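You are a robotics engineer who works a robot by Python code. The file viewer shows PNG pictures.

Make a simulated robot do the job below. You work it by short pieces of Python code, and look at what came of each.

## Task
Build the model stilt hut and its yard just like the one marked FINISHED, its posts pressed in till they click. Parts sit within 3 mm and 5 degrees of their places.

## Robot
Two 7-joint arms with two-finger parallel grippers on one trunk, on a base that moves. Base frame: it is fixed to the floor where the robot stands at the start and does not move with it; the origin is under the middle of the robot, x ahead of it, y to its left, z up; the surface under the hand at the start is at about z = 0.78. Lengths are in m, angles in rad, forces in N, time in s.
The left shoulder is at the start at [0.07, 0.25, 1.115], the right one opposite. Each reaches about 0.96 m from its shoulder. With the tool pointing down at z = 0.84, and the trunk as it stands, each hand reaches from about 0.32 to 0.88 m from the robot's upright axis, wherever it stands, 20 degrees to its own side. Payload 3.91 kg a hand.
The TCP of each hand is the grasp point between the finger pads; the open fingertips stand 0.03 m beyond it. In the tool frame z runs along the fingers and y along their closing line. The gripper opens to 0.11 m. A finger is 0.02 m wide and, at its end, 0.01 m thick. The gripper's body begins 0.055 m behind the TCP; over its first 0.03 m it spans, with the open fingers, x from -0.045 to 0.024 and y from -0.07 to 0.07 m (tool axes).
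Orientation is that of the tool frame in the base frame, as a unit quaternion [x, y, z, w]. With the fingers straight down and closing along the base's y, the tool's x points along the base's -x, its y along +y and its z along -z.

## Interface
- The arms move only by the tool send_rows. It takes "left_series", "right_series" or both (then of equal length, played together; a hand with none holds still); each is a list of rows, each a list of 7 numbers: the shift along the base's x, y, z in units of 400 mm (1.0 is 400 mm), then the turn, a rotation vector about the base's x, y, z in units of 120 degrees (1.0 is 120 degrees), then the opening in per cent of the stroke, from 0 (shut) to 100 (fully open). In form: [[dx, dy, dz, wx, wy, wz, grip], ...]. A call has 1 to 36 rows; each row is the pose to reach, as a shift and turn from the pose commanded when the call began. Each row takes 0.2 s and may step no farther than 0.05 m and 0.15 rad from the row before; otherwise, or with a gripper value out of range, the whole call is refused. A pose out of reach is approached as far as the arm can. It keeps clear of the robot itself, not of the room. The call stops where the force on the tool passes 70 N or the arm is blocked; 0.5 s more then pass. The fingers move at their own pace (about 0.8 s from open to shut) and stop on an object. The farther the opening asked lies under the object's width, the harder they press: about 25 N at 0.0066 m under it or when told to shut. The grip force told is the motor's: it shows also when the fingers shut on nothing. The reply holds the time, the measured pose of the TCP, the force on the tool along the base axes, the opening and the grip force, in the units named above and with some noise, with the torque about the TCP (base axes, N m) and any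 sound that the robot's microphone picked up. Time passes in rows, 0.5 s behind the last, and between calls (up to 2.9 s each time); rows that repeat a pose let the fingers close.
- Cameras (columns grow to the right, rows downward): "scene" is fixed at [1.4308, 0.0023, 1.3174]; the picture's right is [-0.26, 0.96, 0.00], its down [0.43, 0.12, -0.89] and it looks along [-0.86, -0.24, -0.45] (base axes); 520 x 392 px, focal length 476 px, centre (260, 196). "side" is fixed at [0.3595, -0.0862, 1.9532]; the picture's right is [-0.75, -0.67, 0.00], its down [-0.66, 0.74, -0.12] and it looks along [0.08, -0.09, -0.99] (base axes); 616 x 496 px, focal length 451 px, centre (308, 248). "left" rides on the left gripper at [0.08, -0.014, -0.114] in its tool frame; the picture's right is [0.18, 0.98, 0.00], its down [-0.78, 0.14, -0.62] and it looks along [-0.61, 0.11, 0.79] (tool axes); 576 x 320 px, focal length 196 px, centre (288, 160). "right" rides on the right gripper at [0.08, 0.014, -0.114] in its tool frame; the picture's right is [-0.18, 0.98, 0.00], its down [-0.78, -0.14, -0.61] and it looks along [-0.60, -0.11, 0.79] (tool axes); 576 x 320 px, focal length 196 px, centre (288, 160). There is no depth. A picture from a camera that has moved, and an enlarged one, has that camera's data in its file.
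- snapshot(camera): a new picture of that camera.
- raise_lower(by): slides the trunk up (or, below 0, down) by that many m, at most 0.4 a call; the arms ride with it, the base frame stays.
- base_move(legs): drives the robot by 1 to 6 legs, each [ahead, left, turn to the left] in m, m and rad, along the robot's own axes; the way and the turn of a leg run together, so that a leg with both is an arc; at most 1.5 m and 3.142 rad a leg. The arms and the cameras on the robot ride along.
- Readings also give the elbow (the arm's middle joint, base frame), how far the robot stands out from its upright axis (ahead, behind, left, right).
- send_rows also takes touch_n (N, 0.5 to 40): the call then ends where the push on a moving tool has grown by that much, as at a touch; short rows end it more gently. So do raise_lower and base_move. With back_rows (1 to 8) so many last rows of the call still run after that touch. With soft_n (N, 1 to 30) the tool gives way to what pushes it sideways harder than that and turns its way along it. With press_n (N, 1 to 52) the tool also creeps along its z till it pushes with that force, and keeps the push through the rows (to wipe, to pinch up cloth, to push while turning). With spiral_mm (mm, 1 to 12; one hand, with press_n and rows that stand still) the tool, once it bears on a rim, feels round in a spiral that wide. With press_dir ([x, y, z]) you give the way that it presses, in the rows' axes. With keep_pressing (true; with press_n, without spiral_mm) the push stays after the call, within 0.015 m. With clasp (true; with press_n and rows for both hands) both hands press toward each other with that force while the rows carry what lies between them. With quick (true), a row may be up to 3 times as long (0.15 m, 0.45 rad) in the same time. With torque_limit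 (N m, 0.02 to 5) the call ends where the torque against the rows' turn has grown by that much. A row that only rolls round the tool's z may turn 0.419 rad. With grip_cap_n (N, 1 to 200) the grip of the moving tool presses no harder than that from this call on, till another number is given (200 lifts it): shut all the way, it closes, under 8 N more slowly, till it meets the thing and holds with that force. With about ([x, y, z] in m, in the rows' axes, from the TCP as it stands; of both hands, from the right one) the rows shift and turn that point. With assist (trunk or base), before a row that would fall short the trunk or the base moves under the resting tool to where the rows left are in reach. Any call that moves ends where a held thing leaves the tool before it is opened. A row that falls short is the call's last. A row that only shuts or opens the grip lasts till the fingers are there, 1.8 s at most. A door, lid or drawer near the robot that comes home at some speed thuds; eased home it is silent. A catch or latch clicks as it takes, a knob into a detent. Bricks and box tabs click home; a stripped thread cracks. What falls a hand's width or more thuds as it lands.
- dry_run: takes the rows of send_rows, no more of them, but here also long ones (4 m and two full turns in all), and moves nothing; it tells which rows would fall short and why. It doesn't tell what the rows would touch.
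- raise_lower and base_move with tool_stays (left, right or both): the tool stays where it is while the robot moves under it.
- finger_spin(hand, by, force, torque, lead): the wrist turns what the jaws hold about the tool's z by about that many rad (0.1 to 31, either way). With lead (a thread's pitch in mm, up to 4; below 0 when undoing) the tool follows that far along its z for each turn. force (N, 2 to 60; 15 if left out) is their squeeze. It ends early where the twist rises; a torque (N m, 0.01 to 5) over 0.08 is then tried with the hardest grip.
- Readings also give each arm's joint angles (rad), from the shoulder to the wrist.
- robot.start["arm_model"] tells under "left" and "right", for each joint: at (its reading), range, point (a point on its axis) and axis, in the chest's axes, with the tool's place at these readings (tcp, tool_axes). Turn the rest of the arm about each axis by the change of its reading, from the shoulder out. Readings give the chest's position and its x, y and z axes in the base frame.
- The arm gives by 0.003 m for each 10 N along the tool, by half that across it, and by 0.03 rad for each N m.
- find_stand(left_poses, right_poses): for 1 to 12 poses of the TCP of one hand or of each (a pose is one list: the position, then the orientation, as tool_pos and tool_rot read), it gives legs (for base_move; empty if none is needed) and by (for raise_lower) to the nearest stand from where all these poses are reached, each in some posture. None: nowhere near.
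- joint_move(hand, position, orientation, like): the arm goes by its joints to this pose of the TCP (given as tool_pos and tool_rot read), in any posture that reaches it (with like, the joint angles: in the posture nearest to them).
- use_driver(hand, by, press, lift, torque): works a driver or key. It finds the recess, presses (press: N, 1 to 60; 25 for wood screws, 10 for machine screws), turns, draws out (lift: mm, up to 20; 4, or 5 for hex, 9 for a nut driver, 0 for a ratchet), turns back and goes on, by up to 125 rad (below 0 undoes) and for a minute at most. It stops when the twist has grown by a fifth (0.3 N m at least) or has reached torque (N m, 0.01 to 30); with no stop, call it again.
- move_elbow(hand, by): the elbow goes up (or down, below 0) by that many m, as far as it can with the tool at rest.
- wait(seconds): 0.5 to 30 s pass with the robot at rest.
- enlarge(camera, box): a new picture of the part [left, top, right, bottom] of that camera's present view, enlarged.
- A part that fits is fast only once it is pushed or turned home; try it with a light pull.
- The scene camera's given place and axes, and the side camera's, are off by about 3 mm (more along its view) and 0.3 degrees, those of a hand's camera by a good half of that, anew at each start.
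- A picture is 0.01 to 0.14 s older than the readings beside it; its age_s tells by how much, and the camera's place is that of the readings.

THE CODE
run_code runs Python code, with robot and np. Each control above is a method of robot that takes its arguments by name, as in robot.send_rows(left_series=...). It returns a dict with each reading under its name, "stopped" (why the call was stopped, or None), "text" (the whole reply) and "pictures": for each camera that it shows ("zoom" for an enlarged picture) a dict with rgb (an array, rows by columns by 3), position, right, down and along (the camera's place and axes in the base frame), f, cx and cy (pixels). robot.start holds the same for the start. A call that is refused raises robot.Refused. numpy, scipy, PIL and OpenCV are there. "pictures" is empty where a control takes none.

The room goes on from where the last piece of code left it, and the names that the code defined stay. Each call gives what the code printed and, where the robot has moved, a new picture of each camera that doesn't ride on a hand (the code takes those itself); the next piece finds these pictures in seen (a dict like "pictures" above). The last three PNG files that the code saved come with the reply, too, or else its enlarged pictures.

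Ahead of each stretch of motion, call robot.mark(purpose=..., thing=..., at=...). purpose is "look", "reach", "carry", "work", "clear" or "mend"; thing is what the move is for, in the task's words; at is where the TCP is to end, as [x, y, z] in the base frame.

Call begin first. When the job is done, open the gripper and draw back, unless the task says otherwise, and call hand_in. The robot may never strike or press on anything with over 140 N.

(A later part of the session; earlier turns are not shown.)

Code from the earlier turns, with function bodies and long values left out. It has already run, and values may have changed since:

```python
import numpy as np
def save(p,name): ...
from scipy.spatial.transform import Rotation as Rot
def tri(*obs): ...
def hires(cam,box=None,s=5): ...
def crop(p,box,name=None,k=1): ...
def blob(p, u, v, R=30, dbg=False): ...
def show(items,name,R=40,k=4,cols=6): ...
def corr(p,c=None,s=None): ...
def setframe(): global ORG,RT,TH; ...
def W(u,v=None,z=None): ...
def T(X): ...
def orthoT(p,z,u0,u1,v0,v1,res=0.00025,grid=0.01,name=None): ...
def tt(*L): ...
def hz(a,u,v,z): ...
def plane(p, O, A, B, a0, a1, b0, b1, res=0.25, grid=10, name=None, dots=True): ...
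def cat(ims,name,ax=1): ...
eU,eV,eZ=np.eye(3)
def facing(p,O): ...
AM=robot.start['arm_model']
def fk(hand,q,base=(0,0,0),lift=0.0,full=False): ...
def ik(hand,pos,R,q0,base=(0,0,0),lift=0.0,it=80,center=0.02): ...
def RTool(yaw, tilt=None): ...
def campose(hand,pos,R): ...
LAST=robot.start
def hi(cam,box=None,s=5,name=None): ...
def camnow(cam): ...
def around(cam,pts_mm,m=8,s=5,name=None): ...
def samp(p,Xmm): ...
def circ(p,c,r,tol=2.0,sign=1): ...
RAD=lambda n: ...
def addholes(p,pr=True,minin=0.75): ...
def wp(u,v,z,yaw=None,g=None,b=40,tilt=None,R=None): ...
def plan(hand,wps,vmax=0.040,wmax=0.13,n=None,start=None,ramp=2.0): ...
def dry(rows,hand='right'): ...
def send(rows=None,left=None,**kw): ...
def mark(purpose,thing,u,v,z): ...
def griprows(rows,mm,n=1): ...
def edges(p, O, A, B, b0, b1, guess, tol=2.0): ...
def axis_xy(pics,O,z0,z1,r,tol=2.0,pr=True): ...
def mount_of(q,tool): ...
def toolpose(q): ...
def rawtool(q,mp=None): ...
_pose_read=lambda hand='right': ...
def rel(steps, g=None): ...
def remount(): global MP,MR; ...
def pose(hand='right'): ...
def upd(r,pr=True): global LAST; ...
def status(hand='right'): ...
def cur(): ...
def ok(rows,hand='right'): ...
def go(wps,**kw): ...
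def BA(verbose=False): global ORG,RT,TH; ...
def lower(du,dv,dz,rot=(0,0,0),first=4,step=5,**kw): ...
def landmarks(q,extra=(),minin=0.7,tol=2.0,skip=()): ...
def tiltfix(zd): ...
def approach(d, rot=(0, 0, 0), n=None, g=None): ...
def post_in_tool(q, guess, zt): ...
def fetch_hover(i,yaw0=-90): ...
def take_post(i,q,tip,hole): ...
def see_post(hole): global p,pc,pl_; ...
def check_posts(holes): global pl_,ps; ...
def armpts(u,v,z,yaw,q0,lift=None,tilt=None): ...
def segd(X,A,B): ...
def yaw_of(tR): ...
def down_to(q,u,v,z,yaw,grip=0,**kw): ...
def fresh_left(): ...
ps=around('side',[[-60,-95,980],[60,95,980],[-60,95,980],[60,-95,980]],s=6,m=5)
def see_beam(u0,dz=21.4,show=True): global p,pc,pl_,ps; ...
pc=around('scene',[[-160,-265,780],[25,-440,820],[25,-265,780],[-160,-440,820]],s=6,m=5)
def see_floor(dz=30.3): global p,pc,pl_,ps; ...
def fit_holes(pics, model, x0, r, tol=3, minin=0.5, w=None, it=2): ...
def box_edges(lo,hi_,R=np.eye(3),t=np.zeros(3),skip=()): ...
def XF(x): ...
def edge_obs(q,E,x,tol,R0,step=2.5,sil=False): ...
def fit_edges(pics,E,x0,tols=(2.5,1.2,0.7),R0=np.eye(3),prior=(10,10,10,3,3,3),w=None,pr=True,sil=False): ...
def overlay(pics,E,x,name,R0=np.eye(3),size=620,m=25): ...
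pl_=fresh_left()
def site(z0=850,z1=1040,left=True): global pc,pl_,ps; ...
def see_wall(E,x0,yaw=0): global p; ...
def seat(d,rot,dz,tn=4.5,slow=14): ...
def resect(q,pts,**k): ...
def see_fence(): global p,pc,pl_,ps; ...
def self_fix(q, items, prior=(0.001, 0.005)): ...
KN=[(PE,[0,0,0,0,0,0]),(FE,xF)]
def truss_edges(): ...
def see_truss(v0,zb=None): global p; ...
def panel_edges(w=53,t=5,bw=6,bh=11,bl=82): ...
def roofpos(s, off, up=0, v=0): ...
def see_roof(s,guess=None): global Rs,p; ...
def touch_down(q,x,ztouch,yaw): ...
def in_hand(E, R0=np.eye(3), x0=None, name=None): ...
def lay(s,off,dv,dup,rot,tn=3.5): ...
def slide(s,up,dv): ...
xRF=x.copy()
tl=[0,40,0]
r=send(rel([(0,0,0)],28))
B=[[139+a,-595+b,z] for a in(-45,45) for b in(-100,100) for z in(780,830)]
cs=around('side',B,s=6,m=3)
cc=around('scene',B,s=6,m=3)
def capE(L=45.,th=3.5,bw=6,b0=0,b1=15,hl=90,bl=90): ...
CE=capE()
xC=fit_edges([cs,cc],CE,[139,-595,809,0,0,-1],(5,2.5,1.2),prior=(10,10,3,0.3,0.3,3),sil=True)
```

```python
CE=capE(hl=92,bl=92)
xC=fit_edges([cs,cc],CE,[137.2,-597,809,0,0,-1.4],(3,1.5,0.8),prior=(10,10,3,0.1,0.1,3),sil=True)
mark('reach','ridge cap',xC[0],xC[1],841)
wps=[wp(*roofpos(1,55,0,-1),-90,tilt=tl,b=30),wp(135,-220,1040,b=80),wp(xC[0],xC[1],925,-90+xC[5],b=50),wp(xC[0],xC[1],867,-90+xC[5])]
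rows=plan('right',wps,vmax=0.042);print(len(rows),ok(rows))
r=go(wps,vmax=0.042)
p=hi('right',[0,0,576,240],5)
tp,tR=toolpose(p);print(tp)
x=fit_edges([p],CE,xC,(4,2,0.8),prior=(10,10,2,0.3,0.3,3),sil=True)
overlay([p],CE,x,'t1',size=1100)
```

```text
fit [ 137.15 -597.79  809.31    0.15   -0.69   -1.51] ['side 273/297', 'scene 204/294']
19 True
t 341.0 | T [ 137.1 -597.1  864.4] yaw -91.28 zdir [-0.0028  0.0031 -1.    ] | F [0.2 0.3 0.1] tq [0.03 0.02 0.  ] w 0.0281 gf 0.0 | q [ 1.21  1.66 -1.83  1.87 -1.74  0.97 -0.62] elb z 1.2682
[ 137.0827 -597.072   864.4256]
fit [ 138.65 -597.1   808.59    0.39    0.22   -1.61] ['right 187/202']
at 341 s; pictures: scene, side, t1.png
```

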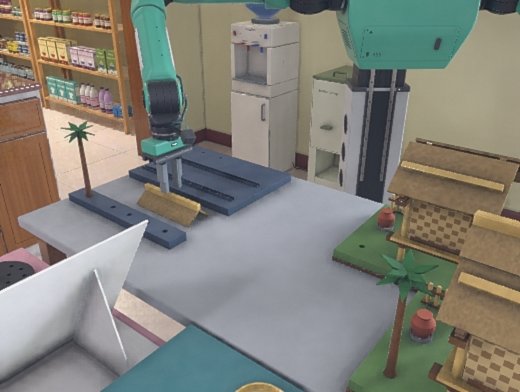

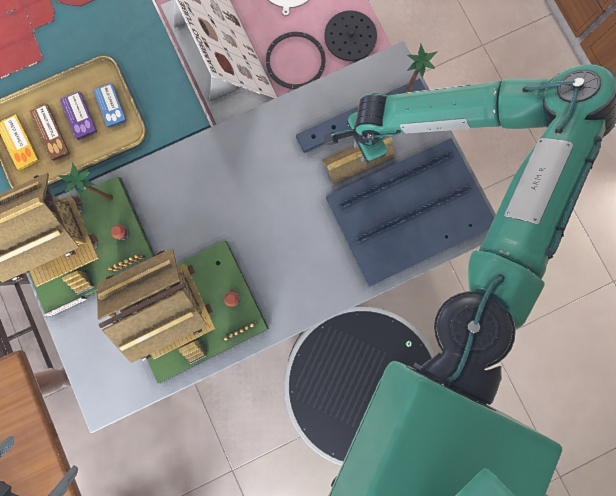

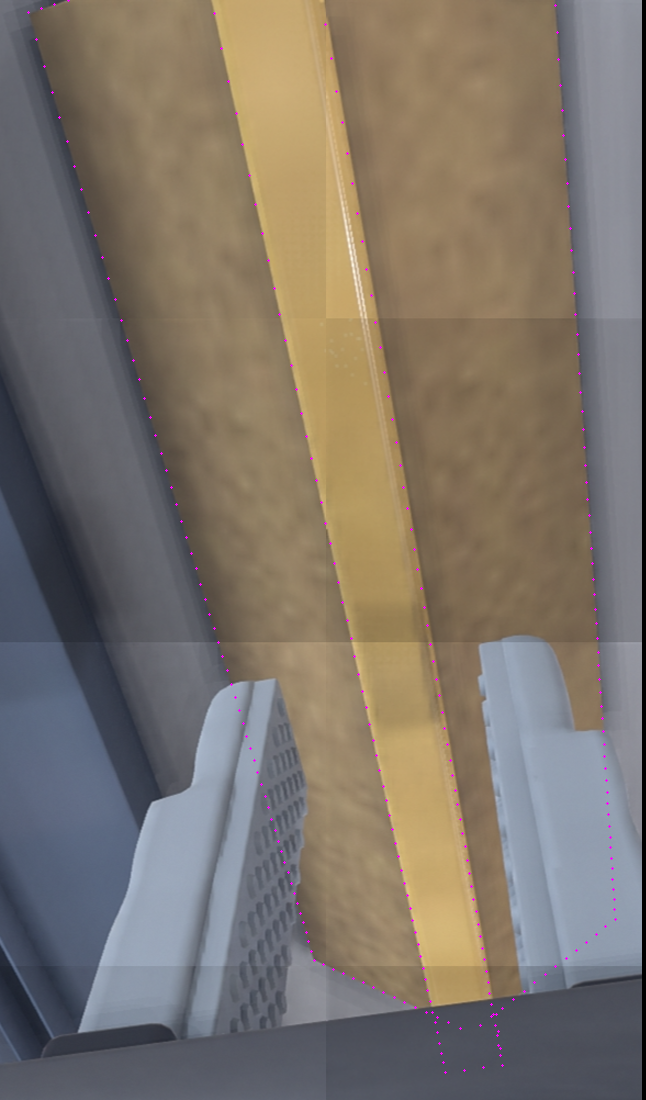

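```python
r=down_to(p,x[0],-597.4,840.0,-90+x[5])
hC,q=in_hand(CE,x0=np.array([0,0,-31.3]),name='t1')
B=[[139+a,-595+b,z] for a in(-45,45) for b in(-100,100) for z in(780,880)]
cs=around('side',B,s=6,m=3);cc=around('scene',B,s=6,m=3)
x2=fit_edges([cs,cc],CE,xC,(3,1.5,0.8),prior=(10,10,3,0.1,0.1,3),sil=True)
overlay([cs,cc],CE,x2,'t2',size=700)
```

```text
t 342.4 | T [ 137.3 -596.2  842.2] yaw -91.61 zdir [-0.0006 -0.0026 -1.    ] | F [-0.4 -0.1 -0.1] tq [0.03 0.02 0.01] w 0.0112 gf 25.5 | q [ 1.18  1.61 -1.85  1.83 -1.76  0.92 -0.59] elb z 1.2629
in hand [  0.45  -0.76 -31.57   0.26   0.13   0.05]
fit [ 136.95 -597.87  809.35    0.19   -0.89   -1.54] ['side 211/265', 'scene 182/268']
at 342 s; pictures: scene, side, t1.png, t2.png
```

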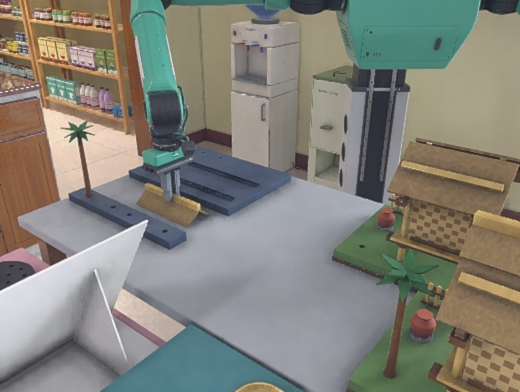

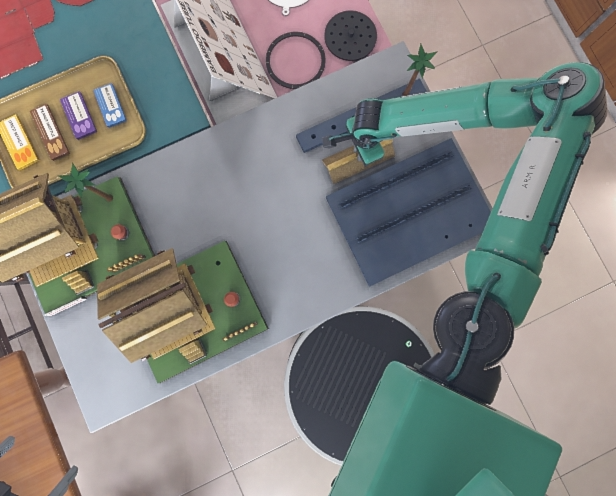

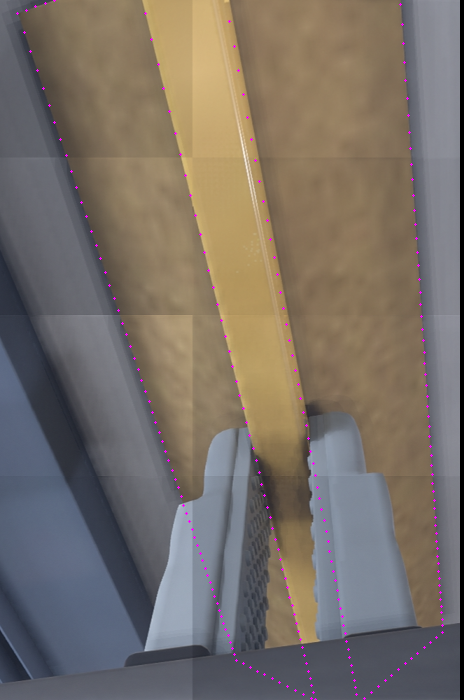

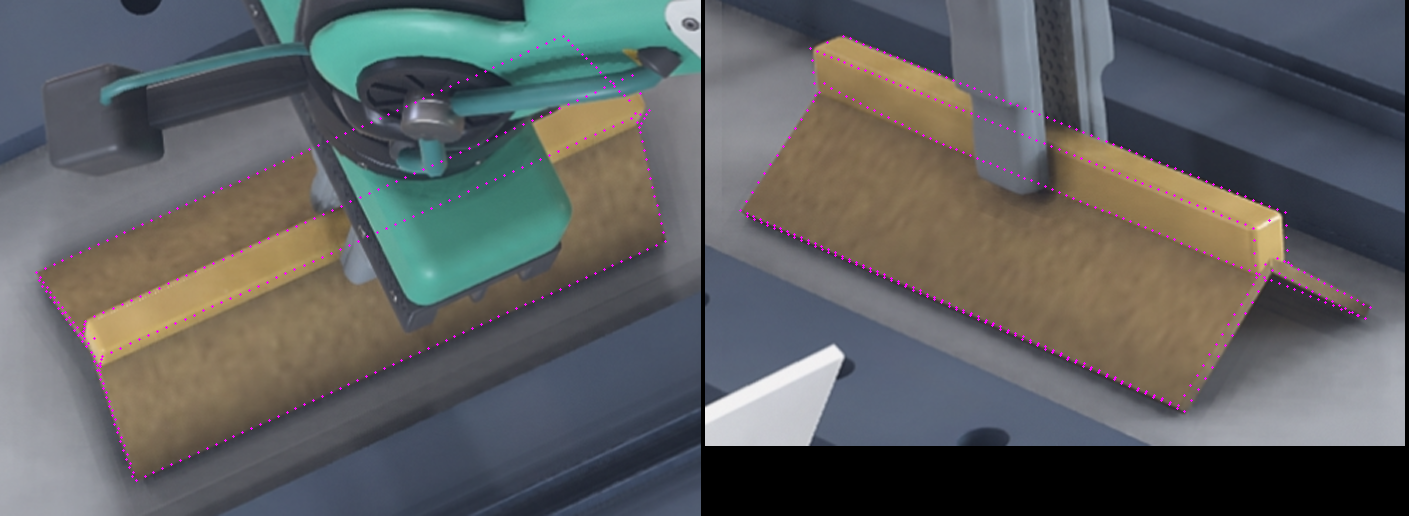

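```python
mark('carry','ridge cap',0,0.5,1073.6)
wps=[wp(136,-592,900,b=40),wp(55,-330,1080,-90,b=80),wp(0,-205,1113,-90,b=50),wp(0,0.5,1110,-90,b=18),wp(0,0.5,1089,-90)]
rows=plan('right',wps,vmax=0.027,ramp=4);print(len(rows),ok(rows))
r=go(wps,vmax=0.027,ramp=4)
def see_cap(guess=None):
    global p
    site(980,1100);self_fix(pl_,KN);p=hi('right',[0,0,576,200],5)
    tp,tR=toolpose(p)
    x=fit_edges([ps,pc,pl_],CE,[*(tp+tR[:,2]*31.6),0,0,0] if guess is None else guess,(3.5,1.5,0.8),prior=(4,4,4,1,1,1),sil=True)
    overlay([ps,pc,pl_],CE,x,'t1',size=520);return x
x=see_cap()
```

```text
32 True
t 349.9 | T [   1.    -0.9 1088.4] yaw -89.79 zdir [ 0.0014  0.0042 -1.    ] | F [ 0.4 -0.2 -0.9] tq [ 0.05 -0.01  0.04] w 0.0112 gf 25.3 | q [ 1.54  0.36 -1.52  1.54 -1.6   1.61  0.27] elb z 1.2635
left resect n 1 rms 0.01 d [ 0.13 -0.15 -0.04] [0.108 0.092 0.005] 
left fix: holes 1 edge pts 193 inl 169 [ 0.74 -0.37 -0.45] [0.03 0.02 0.  ] 
fit [   0.07   -0.91 1057.27    0.3    -1.16    0.6 ] ['side 119/214', 'scene 86/163', 'left 120/220']
at 350 s; pictures: scene, side, t1.png
```

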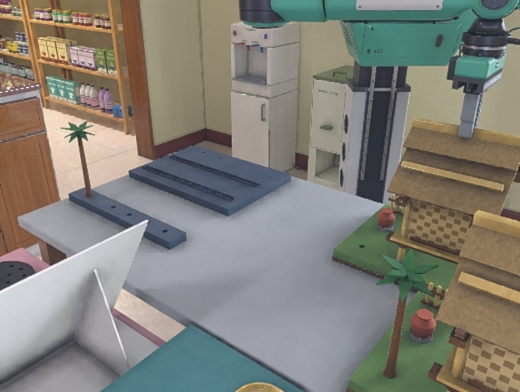

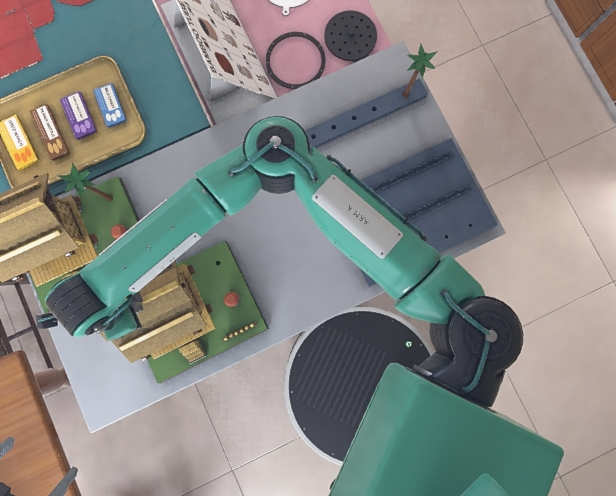

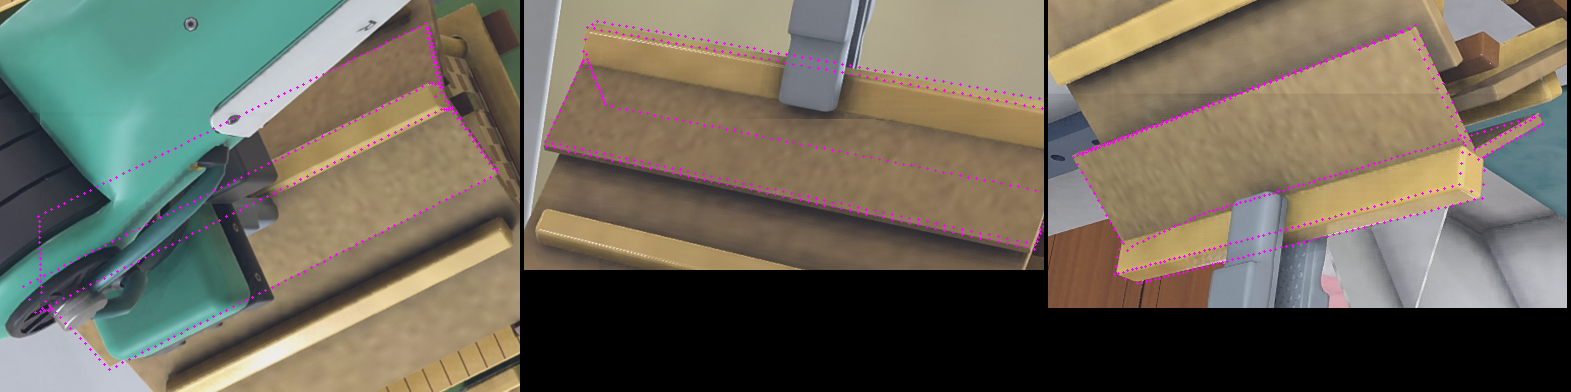

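```python
r=send(rel([(0.1,0.7,-3,-0.2,0.1,-0.3),(0.1,1,-7,-0.25,0.1,-0.4),(0.1,1,-11,-0.25,0.1,-0.4),(0.1,1,-13.5,-0.25,0.1,-0.4),(0.1,1,-15.5,-0.25,0.1,-0.4),(0.1,1,-17,-0.25,0.1,-0.4),(0.1,1,-18.5,-0.25,0.1,-0.4)]),touch_n=2.5)
x=see_cap()
```

```text
t 351.5 | T [   0.9    0.  1076.2] yaw -90.21 zdir [-0.0012 -0.0003 -1.    ] | F [ 0.4 -0.6  0.5] tq [0.02 0.01 0.02] w 0.0112 gf 24.9 | q [ 1.53  0.35 -1.53  1.53 -1.61  1.6   0.27] elb z 1.2619
   >> stopped in row 6 (right hand): the force on the tool changed by as much as was asked; the commanded pose now lies on the row's line, as far along as the tool got
left resect n 1 rms 0.01 d [ 0.14 -0.15 -0.04] [0.111 0.1   0.006] 
left fix: holes 1 edge pts 197 inl 174 [ 0.59 -0.16 -0.44] [0.05 0.04 0.01] 
fit [   0.13   -0.46 1045.07    0.1    -1.02   -0.17] ['side 87/203', 'scene 94/169', 'left 109/252']
at 351 s; pictures: scene, side, t1.png
```

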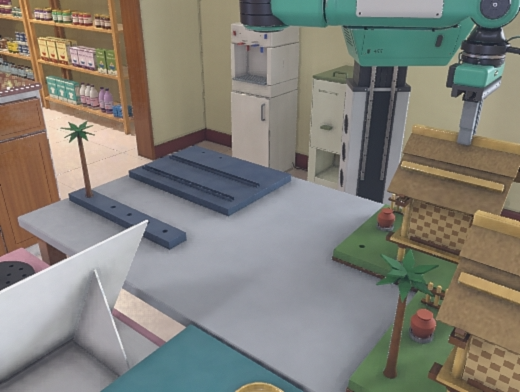

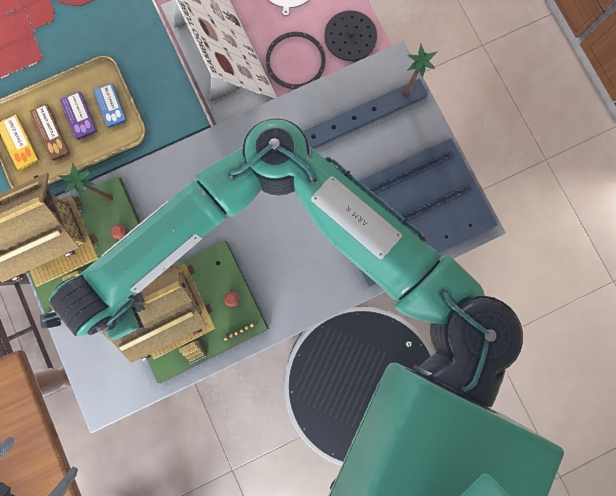

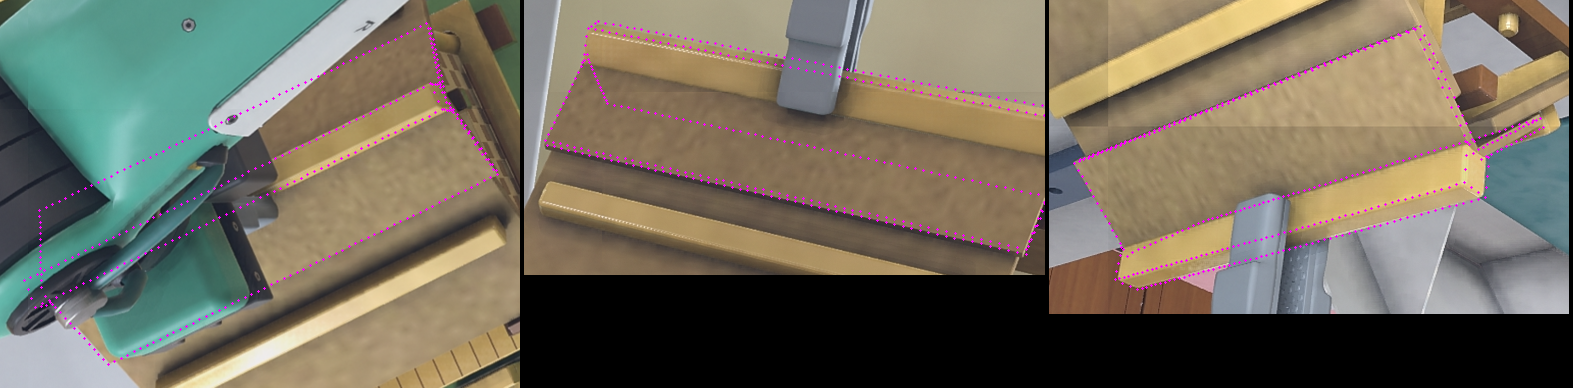

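```python
mark('clear','ridge cap',0,0,1120)
r=send(rel([(0,0,0)],28))
xCap=see_cap([0,0,1043,0,0,0])
B=[[233.8+a,-788.2+b,z] for a in(-50,50) for b in(-50,50) for z in(780,1000)]
qs=around('side',B,s=6,m=3);qc=around('scene',B,s=6,m=3)
cat([qs['rgb'],qc['rgb']],'t2')
```

```text
t 352.0 | T [   1.1    0.3 1076.2] yaw -90.21 zdir [-0.0016 -0.0017 -1.    ] | F [ 0.2 -0.   0.5] tq [ 0.02 -0.01 -0.02] w 0.028 gf 0.0 | q [ 1.53  0.35 -1.53  1.52 -1.61  1.6   0.27] elb z 1.2603
left resect n 1 rms 0.01 d [ 0.12 -0.15 -0.04] [0.107 0.09  0.005] 
left fix: holes 1 edge pts 192 inl 174 [ 0.41 -0.48 -0.66] [0.01 0.05 0.02] 
fit [  -0.38   -0.4  1044.75   -0.06   -1.26    0.08] ['side 117/219', 'scene 95/168', 'left 109/269']
at 352 s; pictures: scene, side, t1.png, t2.png
```

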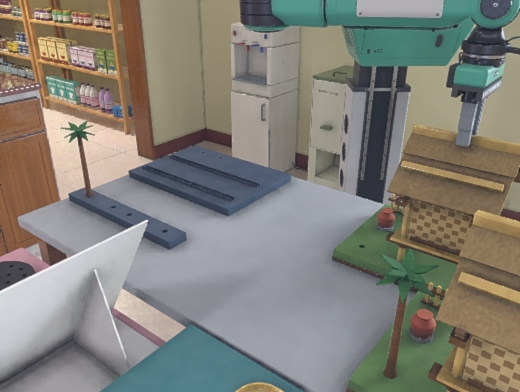

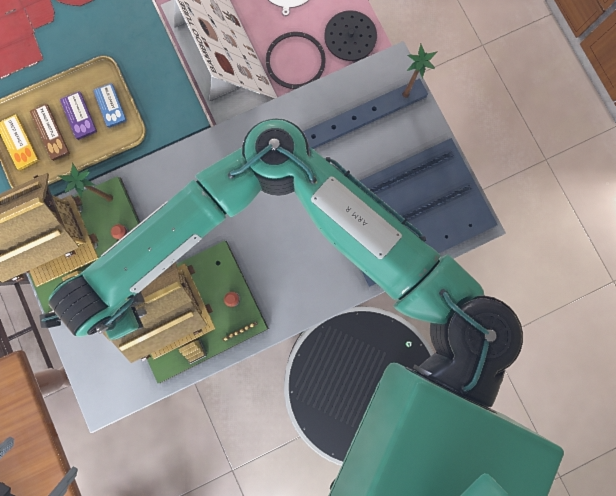

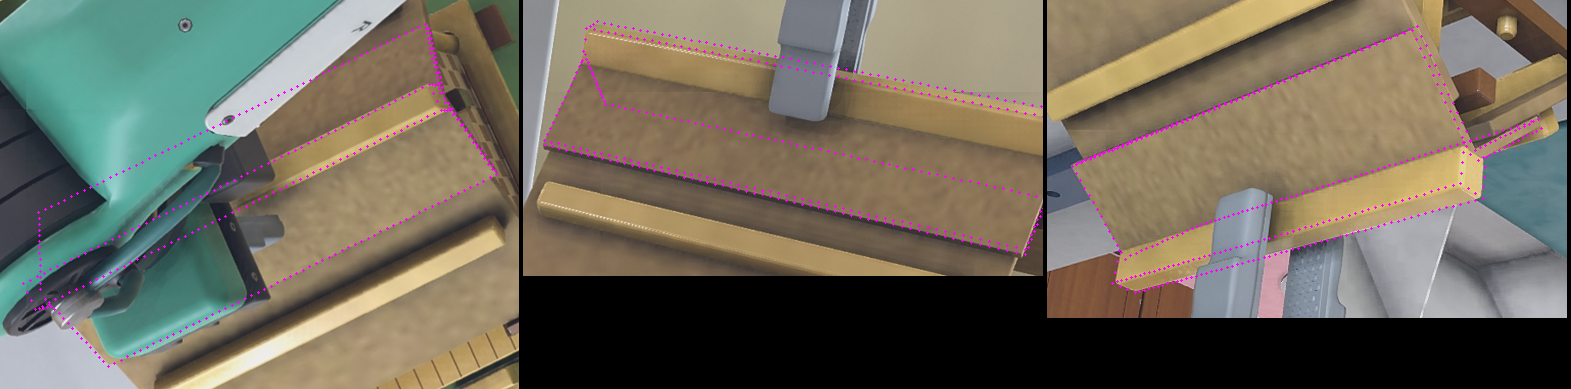

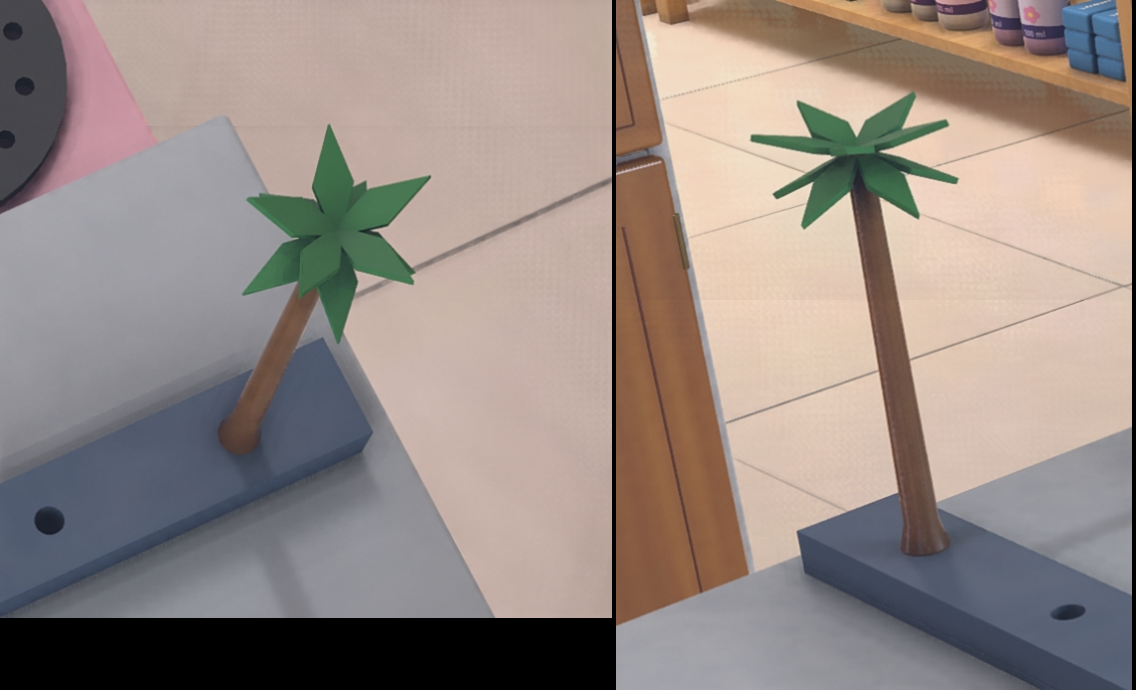

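```python
for z0,z1,r_ in[(815,835,6.6),(850,870,6.2),(890,910,5.8),(920,935,5.4)]:
    print(z0,axis_xy([qs,qc],[233.8,-788.2],z0,z1,r_))
def RSide(h,p_):
    h,p_=np.radians([h,p_]);z=np.array([np.cos(p_)*np.cos(h),np.cos(p_)*np.sin(h),-np.sin(p_)]);x_=np.array([np.sin(p_)*np.cos(h),np.sin(p_)*np.sin(h),np.cos(p_)])
    return RT@np.c_[x_,np.cross(z,x_),z]
rg=np.array(AM['right']['range']);print(rg.T)
print([k for k in LAST.keys()])
```

```text
Traceback (most recent call last):
  File "code128", line 2, in <module>
    print(z0,axis_xy([qs,qc],[233.8,-788.2],z0,z1,r_))
             ~~~~~~~^^^^^^^^^^^^^^^^^^^^^^^^^^^^^^^^^
  File "code26", line 16, in axis_xy
    A=facing(q,O);e=edges(q,[O[0],O[1],0],A,eZ,z0,z1,[-r,r],tol);A_.append(A[:2]);b_.append(e.mean())
  File "code15", line 28, in facing
    d=T(corr(p)['position'])*1000-np.asarray(O,float);d[2]=0;d/=np.linalg.norm(d);return np.cross(eZ,d)
      ~~~~~~~~~~~~~~~~~~~~~~~~~~~^~~~~~~~~~~~~~~~~~~~
ValueError: operands could not be broadcast together with shapes (3,) (2,)
at 352 s; pictures: none, as the robot has not moved
```

```python
for z0,z1,r_ in[(815,835,6.6),(850,870,6.2),(890,910,5.8),(920,935,5.4)]:
    print(z0,axis_xy([qs,qc],[233.8,-788.2,z0],z0,z1,r_))
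def RSide(h,p_):
    h,p_=np.radians([h,p_]);z=np.array([np.cos(p_)*np.cos(h),np.cos(p_)*np.sin(h),-np.sin(p_)]);x_=np.array([np.sin(p_)*np.cos(h),np.sin(p_)*np.sin(h),np.cos(p_)])
    return RT@np.c_[x_,np.cross(z,x_),z]
rg=np.array(AM['right']['range']);print(rg.T)
print([k for k in LAST.keys()])
```

```text
side [-0.79 -0.61] [-6.9  6.4] mid -0.25 width 13.30
    scene [-0.86  0.52] [-6.35  6.95] mid 0.30 width 13.30
815 [ 233.742  -787.7162]
    side [-0.79 -0.61] [-5.95  6.  ] mid 0.03 width 11.95
    scene [-0.86  0.52] [-6.   6.5] mid 0.25 width 12.50
850 [ 233.6222 -788.0109]
    side [-0.79 -0.61] [-5.75  5.1 ] mid -0.32 width 10.85
    scene [-0.86  0.52] [-5.5  6. ] mid 0.25 width 11.50
890 [ 233.8164 -787.6899]
    side [-0.79 -0.61] [-5.45  4.8 ] mid -0.32 width 10.25
    scene [-0.86  0.52] [-5.15  5.65] mid 0.25 width 10.80
920 [ 233.8164 -787.6899]
[[-1.1519 -0.4014 -2.5656  0.0349 -2.8623 -2.0071 -3.002 ]
 [ 2.9671  2.5656  2.5656  2.5133  2.8623  2.0071  3.002 ]]
['stopped', 'text', 't', 'left_tool_pos', 'left_tool_rot', 'left_contact_force', 'left_mean force', 'left_torque', 'left_width', 'left_grip_force', 'left_joint angles', 'left_elbow', 'right_tool_pos', 'right_tool_rot', 'right_contact_force', 'right_mean force', 'right_torque', 'right_width', 'right_grip_force', 'right_joint angles', 'right_elbow', "right joints allow a turn about the tool's z of", 'trunk travel left (down, up)', 'robot x, y, heading', 'stands out', 'chest position', 'chest axes', 'pictures']
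at 352 s; pictures: none, as the robot has not moved
```

```python
PX=np.array([233.8,-787.8]);HX=np.array([45,-145.])
def simq(rows,q0=None,start=None):
    b=LAST['robot x, y, heading'];lift=LAST['chest position'][2]-1.1154
    q=np.array(LAST['right_joint angles'] if q0 is None else q0,float);p0,R0=start or pose('right');out=[]
    for r_ in rows:
        pos=p0+np.array(r_[:3])*0.4;R=Rot.from_rotvec(np.array(r_[3:6])*2*np.pi/3).as_matrix()@R0
        for k in range(25):
            p_,Rt,pts,ax=fk('right',q,b,lift,True);e=np.r_[pos-p_,0.3*Rot.from_matrix(R@Rt.T).as_rotvec()]
            J=np.vstack([np.cross(ax,p_-pts).T,0.3*ax.T]);dq=J.T@np.linalg.solve(J@J.T+1e-4*np.eye(6),e);q=np.clip(q+dq*min(1,0.15/max(1e-9,np.abs(dq).max())),rg[:,0],rg[:,1])
        out.append((q.copy(),T(pts)*1000,np.linalg.norm(e)))
    return out
def pickpath(h,p_,zg_=900,back=50):
    d=np.array([np.cos(np.radians(h)),np.sin(np.radians(h))]);R=RSide(h,p_)
    return [wp(0,-3,1118,-90,b=25),wp(50,-330,1110,b=90),wp(95,-680,990,b=70,R=R),wp(*(PX-d*125),zg_+8,b=50,R=R),wp(*(PX-d*back),zg_,R=R)]
for h in(30,45):
    for p_ in(0,10,20):
        rows=plan('right',pickpath(h,p_),vmax=0.045,wmax=0.14)
        o=simq(rows);Q=np.array([a[0] for a in o])
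        print(h,p_,len(rows),'ok',ok(rows),'err %.4f'%max(a[2] for a in o),'q end',Q[-1].round(2),'maxstep',np.abs(np.diff(Q,axis=0)).max(0).round(2),'elbow',o[-1][1][3].round(),'wrist',o[-1][1][5].round())
```

```text
24 rows: right hand would fall short: row 10, 11, 12, 13, 14, 15, 16, 17, 18, 19 (row 10: joint 4 at its end (1 is at the shoulder); short by 0.043 m and 0.122 rad; another posture of the arm reaches the last pose; with assist the robot looks for a place from which the rows are in reach)
30 0 24 ok False err 0.0276 q end [ 2.18  2.33 -2.57  1.3  -2.76 -0.8   0.7 ] maxstep [0.35 0.21 0.41 0.2  0.26 0.2  0.15] elbow [-278. -871. 1108.] wrist [  27. -908.  901.]
24 rows: right hand would fall short: row 10, 11, 12, 13, 14, 15, 16, 17 (row 10: joint 4 at its end (1 is at the shoulder); short by 0.023 m and 0.052 rad; another posture of the arm reaches the last pose; with assist the robot looks for a place from which the rows are in reach)
30 10 24 ok False err 0.0220 q end [ 2.07  2.29 -2.51  1.39 -2.84 -0.63  0.8 ] maxstep [0.21 0.18 0.27 0.19 0.24 0.19 0.13] elbow [-278. -884. 1139.] wrist [  29. -906.  933.]
24 rows: right hand would fall short: row 11, 12, 13, 14 (row 11: joint 4 at its end (1 is at the shoulder); short by 0.042 m and 0.087 rad; another posture of the arm reaches the last pose; with assist the robot looks for a place from which the rows are in reach)
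30 20 24 ok False err 0.0113 q end [ 1.91  2.21 -2.46  1.45 -2.84 -0.5   0.88] maxstep [0.12 0.18 0.15 0.18 0.18 0.19 0.1 ] elbow [-262. -897. 1185.] wrist [  36. -902.  965.]
45 0 25 ok True err 0.0713 q end [ 2.25  2.2  -2.57  1.05 -2.86 -1.14  0.87] maxstep [0.17 0.18 0.2  0.19 0.21 0.23 0.1 ] elbow [-224. -870. 1120.] wrist [  78. -968.  929.]
45 10 25 ok True err 0.0451 q end [ 2.08  2.13 -2.57  1.14 -2.86 -0.99  0.88] maxstep [0.28 0.18 0.15 0.19 0.29 0.22 0.2 ] elbow [-217. -884. 1164.] wrist [  79. -959.  953.]
45 20 25 ok True err 0.0000 q end [ 1.3   1.76 -2.52  1.22 -2.16 -1.08  0.56] maxstep [0.08 0.18 0.14 0.18 0.07 0.22 0.08] elbow [-106. -860. 1277.] wrist [  72. -949.  965.]
at 352 s; pictures: scene, side
```

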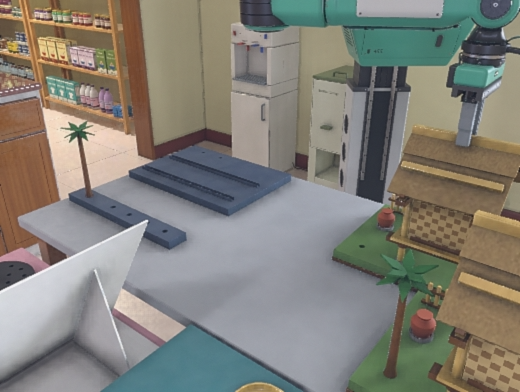

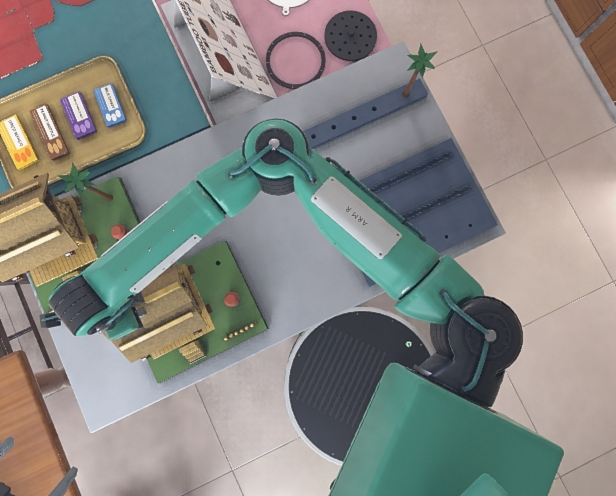

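```python
def placepath(h,p_,zg_):
    R=RSide(h,p_)
    return [wp(*PX,zg_,R=R,b=0),wp(*PX,zg_+55,R=R,b=20),wp(170,-480,zg_+65,b=100),wp(*HX,zg_+60,R=R,b=25),wp(*HX,zg_+5,R=R)]
for h,p_ in[(45,10),(45,15),(45,20),(50,15)]:
    wps=pickpath(h,p_,895)+placepath(h,p_,895)
    rows=plan('right',wps,n=36);o=simq(plan('right',wps,n=70));Q=np.array([a[0] for a in o])
    print(h,p_,'ok',ok(rows),'err %.4f'%max(a[2] for a in o),'q end',Q[-1].round(2),'maxstep',np.abs(np.diff(Q,axis=0)).max(0).round(2),'elbow',o[-1][1][3].round(),'wrist',o[-1][1][5].round())
qj=around('scene',[[-55+a,-140+a,z] for a in(-30,30) for z in(800,870)]+[[45,-145,805]],s=6)
im=plane(qj,[-55,-140,0],facing(qj,[-55,-140,830]),eZ,-50,50,795,880,0.15,10,name='t1')
```

```text
45 10 ok True err 0.5172 q end [ 2.97  2.57 -2.57  2.51 -2.86  0.74 -0.02] maxstep [0.18 0.11 0.09 0.13 0.21 0.14 0.14] elbow [-190. -712.  948.] wrist [ -26. -521. 1220.]
45 15 ok True err 0.5046 q end [ 2.97  2.57 -2.57  2.51 -2.86  0.82  0.09] maxstep [0.21 0.11 0.09 0.12 0.24 0.13 0.17] elbow [-190. -712.  948.] wrist [ -26. -521. 1220.]
45 20 ok True err 0.0032 q end [ 1.39  0.65 -2.33  2.01 -0.36 -1.32 -0.94] maxstep [0.15 0.11 0.12 0.12 0.3  0.13 0.3 ] elbow [  96. -492. 1204.] wrist [ -81. -271.  965.]
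50 15 ok True err 0.0000 q end [ 1.23  0.76 -2.16  1.99 -0.58 -1.21 -1.03] maxstep [0.14 0.11 0.13 0.14 0.14 0.19 0.14] elbow [  86. -542. 1164.] wrist [ -73. -286.  949.]
at 352 s; pictures: scene, side, t1.png
```

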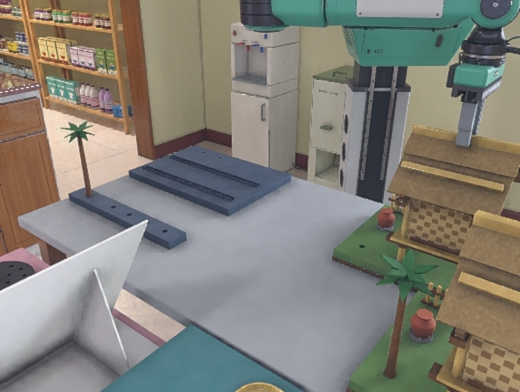

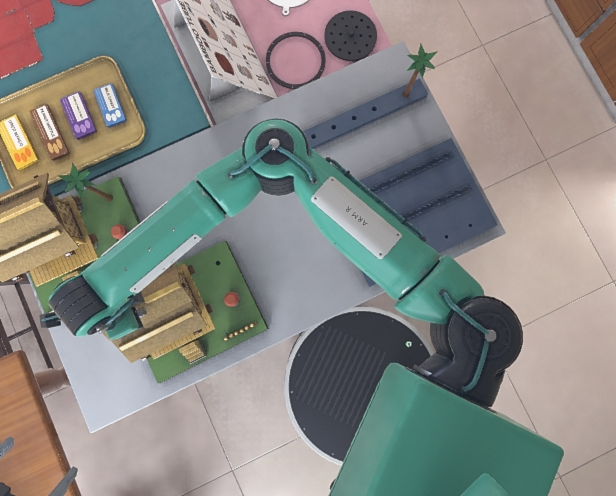

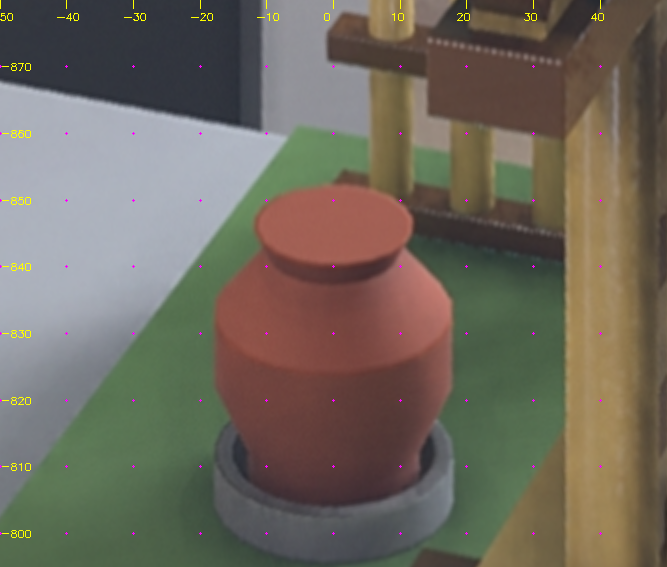

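```python
H_,P_=50,15;RP=RSide(H_,P_);dH=np.array([np.cos(np.radians(H_)),np.sin(np.radians(H_)),0]);lH=np.cross(eZ,dH)
def handpts(g=40):
    pts=[[a,s*(g/2+b),z] for a in(-10,10) for s in(-1,1) for b in(0,14) for z in np.arange(-55,31,10.)]+[[a,s*(g/2+b),30] for a in(-10,10) for s in(-1,1) for b in(0,10)]
    pts+=[[a,b,z] for a in np.linspace(-45,24,5) for b in np.linspace(-70,70,9) for z in(-55,-85,-115)]
    pts+=[[80+a,14+b,-114+z] for a in(-18,28) for b in(-20,20) for z in(-35,8)]
    pts+=[[50*np.cos(t),50*np.sin(t),z] for t in np.arange(0,6.28,0.5) for z in(-140,-170,-200)]
    return np.array(pts,float)
def sweep(rows,g=40):
    p0,R0=pose('right');out=[]
    for r_ in rows:
        R=RT.T@Rot.from_rotvec(np.array(r_[3:6])*2*np.pi/3).as_matrix()@R0;out.append(handpts(g)@R.T+T(p0+np.array(r_[:3])*0.4)*1000)
    return np.array(out)
def dpalm(X,C,z0=800):
    r=np.linalg.norm(X[...,:2]-C,axis=-1);z=X[...,2]-z0
    return np.minimum(np.hypot(np.maximum(r-46,0),np.maximum(np.maximum(146-z,z-190),0)),np.hypot(np.maximum(r-7,0),np.maximum(z-190,0)))
wps=pickpath(H_,P_,895);wps[1]['g']=40
rows=plan('right',wps,vmax=0.045,wmax=0.14);X=sweep(rows);print(len(rows),ok(rows))
print('palm',dpalm(X,PX).min(1).round());print('lowest',X[...,2].min(1).round())
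m=(np.abs(X[...,1])<110);print('over roof',[round(X[i][m[i]][:,2].min()) for i in range(len(rows)) if m[i].any()])
o=simq(rows);print(np.array([a[0] for a in o])[::3].round(2));print(np.array([a[1][3] for a in o])[::3].round())
```

```text
25 True
palm [730. 723. 674. 626. 578. 531. 485. 439. 392. 346. 300. 256. 214. 175. 139. 110.  88.  71.  54.  27.  17.  36.  47.  29.  20.]
lowest [1057. 1085. 1085. 1083. 1081. 1079. 1078. 1076. 1072. 1064. 1053. 1041. 1028. 1016. 1004.  992.  974.  956.  940.  923.  907.  890.  872.  867.
  866.]
over roof [1057, 1085, 1085, 1083, 1232]
[[ 1.54  0.34 -1.52  1.51 -1.6   1.61  0.26]
 [ 1.55  0.66 -1.47  1.9  -1.68  1.51  0.41]
 [ 1.48  1.12 -1.44  2.27 -1.85  1.3   0.47]
 [ 1.34  1.65 -1.47  2.46 -2.    0.87  0.37]
 [ 1.2   2.05 -1.71  2.39 -2.04  0.2   0.13]
 [ 0.86  2.09 -1.85  2.12 -2.08 -0.56  0.15]
 [ 0.88  1.97 -2.1   1.73 -2.13 -1.02  0.3 ]
 [ 0.91  1.72 -2.41  1.22 -2.01 -1.4   0.45]
 [ 0.96  1.58 -2.46  1.07 -1.92 -1.39  0.51]]
[[  76. -363. 1265.]
 [ 103. -488. 1271.]
 [  71. -666. 1261.]
 [ -58. -829. 1280.]
 [-194. -891. 1334.]
 [-190. -876. 1392.]
 [-157. -874. 1358.]
 [ -89. -850. 1293.]
 [ -52. -824. 1258.]]
at 352 s; pictures: scene, side
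```

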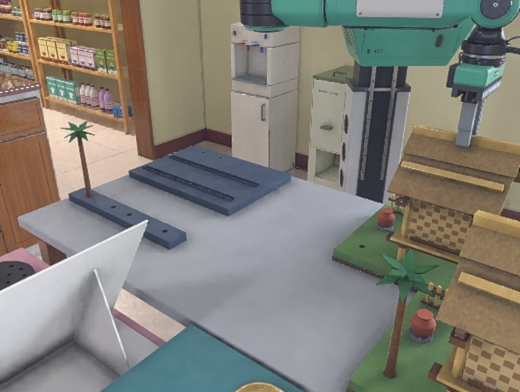

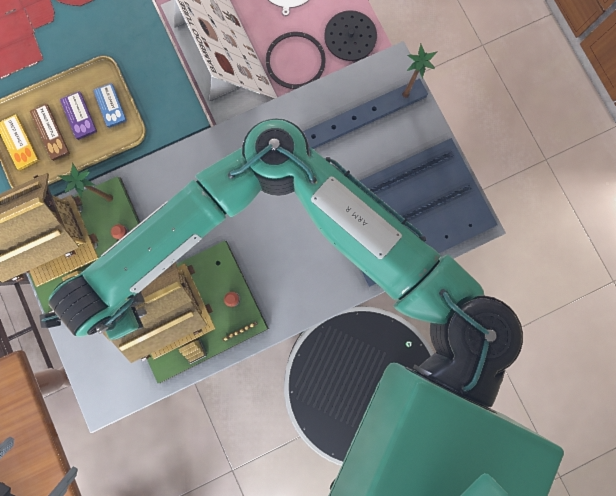

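```python
wps=[wp(0,-3,1122,-90,b=25),wp(65,-330,1110,g=40,b=90),wp(95,-600,1020,b=70),wp(85,-790,935,b=70,R=RP),wp(*(PX-dH[:2]*125),898,b=45,R=RP),wp(*(PX-dH[:2]*50),895,R=RP)]
rows=plan('right',wps,vmax=0.045,wmax=0.14);X=sweep(rows);good=ok(rows);print(len(rows),good)
d_=dpalm(X,PX).min(1);print('palm',d_.round())
o=simq(rows);print(max(a[2] for a in o),np.array([a[0] for a in o]).max(0).round(2))
if good and d_[:-2].min()>30:
    mark('reach','palm',*PX,895)
    r=go(wps,vmax=0.045,wmax=0.14)
    p=hi('right',[0,0,576,320],3);save(p,'t1.png')
```

```text
25 True
palm [730. 726. 678. 629. 581. 533. 485. 438. 391. 343. 296. 250. 206. 163. 125.  94.  79.  73.  67.  52.  46.  52.  51.  29.  20.]
0.002262544924928669 [ 2.41  2.57 -1.42  2.4  -0.57  1.64  0.41]
t 358.1 | T [ 199.9 -825.1  898.3] yaw -130.74 zdir [ 0.6191  0.7402 -0.2624] | F [ 0.6  0.8 -0.8] tq [ 0.04 -0.    0.  ] w 0.0401 gf 0.1 | q [ 2.35  2.3  -2.38  1.09 -0.49  1.08 -1.85] elb z 1.0864
at 358 s; pictures: scene, side, t1.png
```

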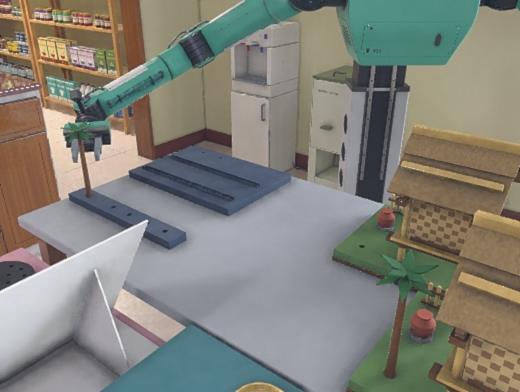

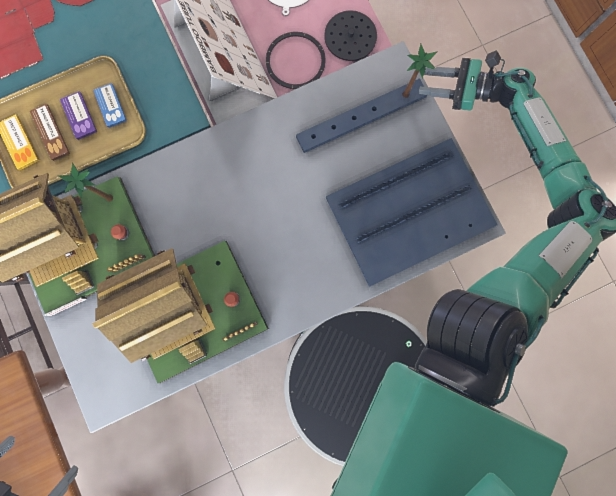

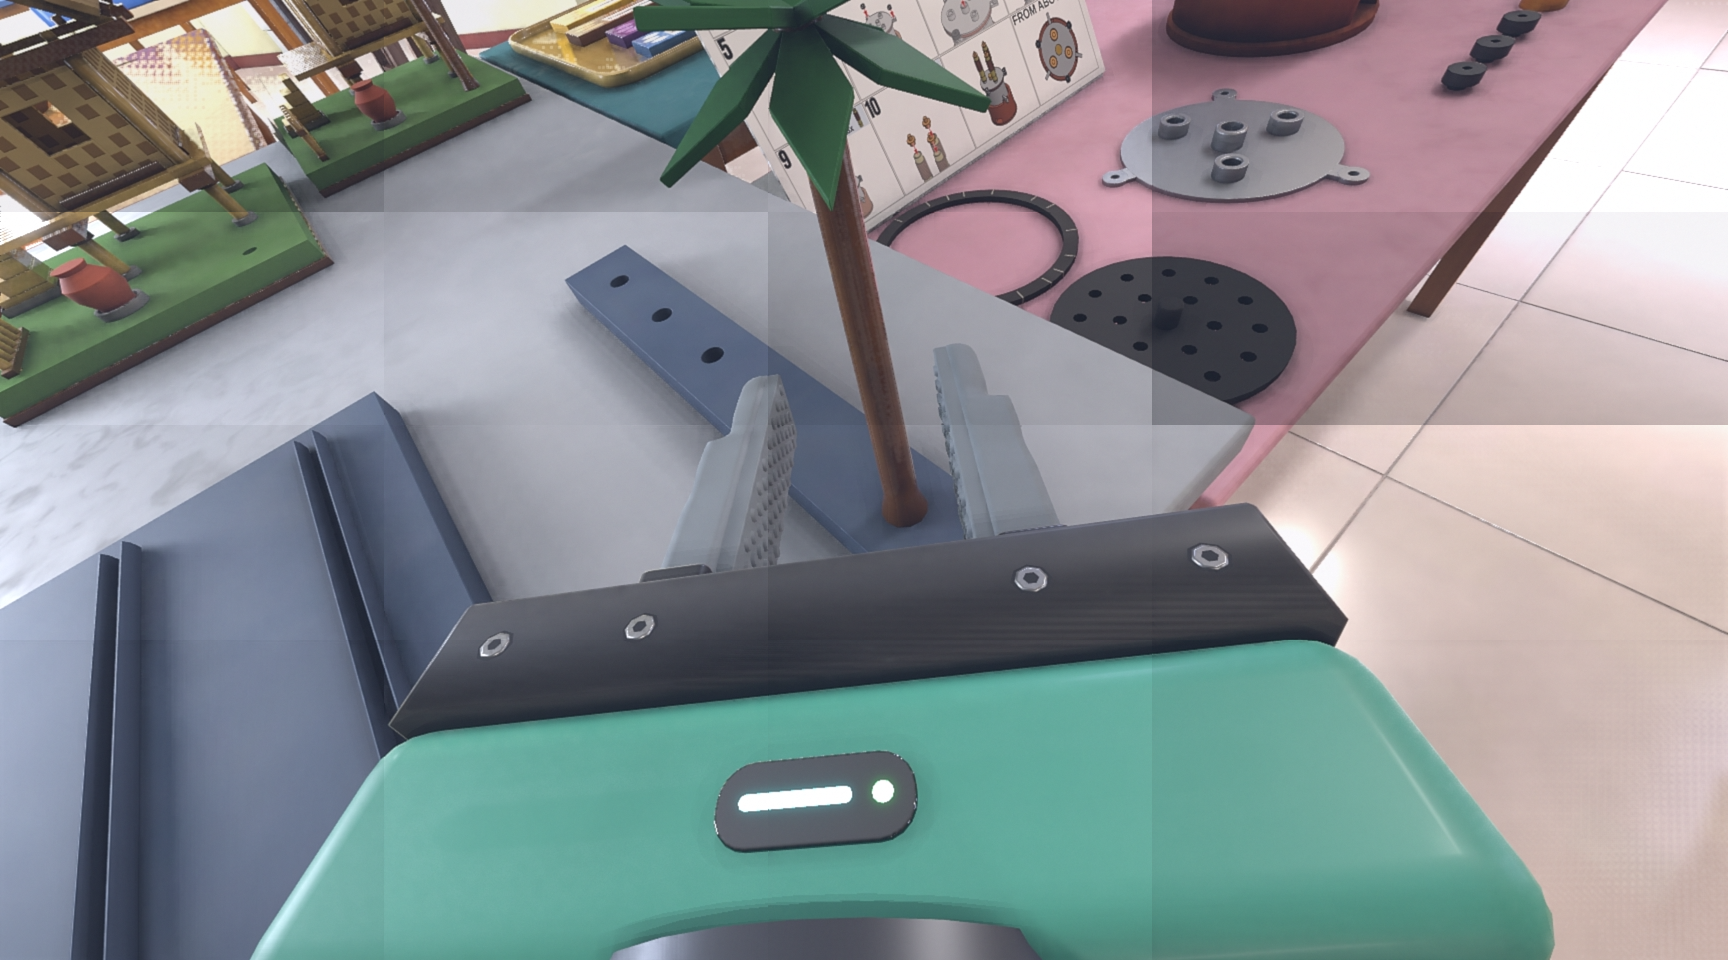

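```python
p=hi('right',[100,0,400,200],6)
tp,tR=toolpose(p);print(tp,tR.round(4))
for z0,z1,r_ in[(815,835,6.6),(850,870,6.2),(885,905,5.7)]:
    A=facing(p,[*PX,z0]);e=edges(p,[*PX,0],A,eZ,z0,z1,[-r_,r_],4);print(z0,A.round(2),e.round(2),'mid %.2f'%e.mean())
print('tool lateral offset (left +) to PX',(np.r_[PX,895]-tp)@lH,'ahead',(np.r_[PX,895]-tp)@dH)
wps=placepath(H_,P_,895);rows=plan('right',wps,n=36);print(ok(rows))
o=simq(rows);print(max(a[2] for a in o));print(np.array([a[0] for a in o])[::4].round(2));print(np.array([a[1][3] for a in o])[::4].round())
print(T(np.array(LAST['right_elbow']))*1000, LAST['chest position'])
im=plane(p,[*PX,800],-lH,dH,-25,25,-25,25,0.08,5,name='t1')
```

```text
[ 199.8567 -825.1021  898.3397] [[ 0.1712  0.7664  0.6191]
 [ 0.1988 -0.6423  0.7402]
 [ 0.965  -0.0037 -0.2624]]
815 [ 0.82 -0.57  0.  ] [-5.9  7.7] mid 0.90
850 [ 0.82 -0.57  0.  ] [-5.45  7.05] mid 0.80
885 [ 0.82 -0.57  0.  ] [-5.05  6.65] mid 0.80
tool lateral offset (left +) to PX -2.024759532743422 ahead 50.39344901229143
36 rows: right hand would fall short: row 18, 19, 20, 21, 22, 23, 24, 25, 26, 27, 28, 29, 30, 31, 32, 33, 34, 35, 36 (row 18: joint 2, 3 at its end (1 is at the shoulder); short by 0.016 m and 0.0 rad; another posture of the arm reaches the last pose; with assist the robot looks for a place from which the rows are in reach)
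False
0.18139909290335168
[[ 2.36  2.3  -2.39  1.09 -0.49  1.07 -1.84]
 [ 2.32  2.25 -2.36  1.22 -0.49  0.96 -1.75]
 [ 2.25  2.3  -2.38  1.54 -0.53  0.71 -1.67]
 [ 2.24  2.29 -2.49  1.77 -0.58  0.45 -1.61]
 [ 2.28  2.22 -2.57  1.95 -0.63  0.16 -1.55]
 [ 2.32  2.08 -2.57  2.14 -0.76 -0.17 -1.41]
 [ 1.62  1.28 -2.55  2.16 -0.89 -0.92 -0.83]
 [ 1.53  0.99 -2.45  2.17 -0.66 -1.14 -0.92]
 [ 1.46  0.73 -2.34  2.09 -0.48 -1.27 -0.97]]
[[-241. -856. 1086.]
 [-232. -863. 1103.]
 [-258. -868. 1106.]
 [-256. -869. 1107.]
 [-227. -867. 1114.]
 [-179. -864. 1137.]
 [  37. -729. 1266.]
 [  85. -625. 1252.]
 [ 100. -523. 1228.]]
[-241.6564 -857.6885 1086.4   ] [0.0033, -0.0008, 1.2765]
at 358 s; pictures: scene, side, t1.png
```

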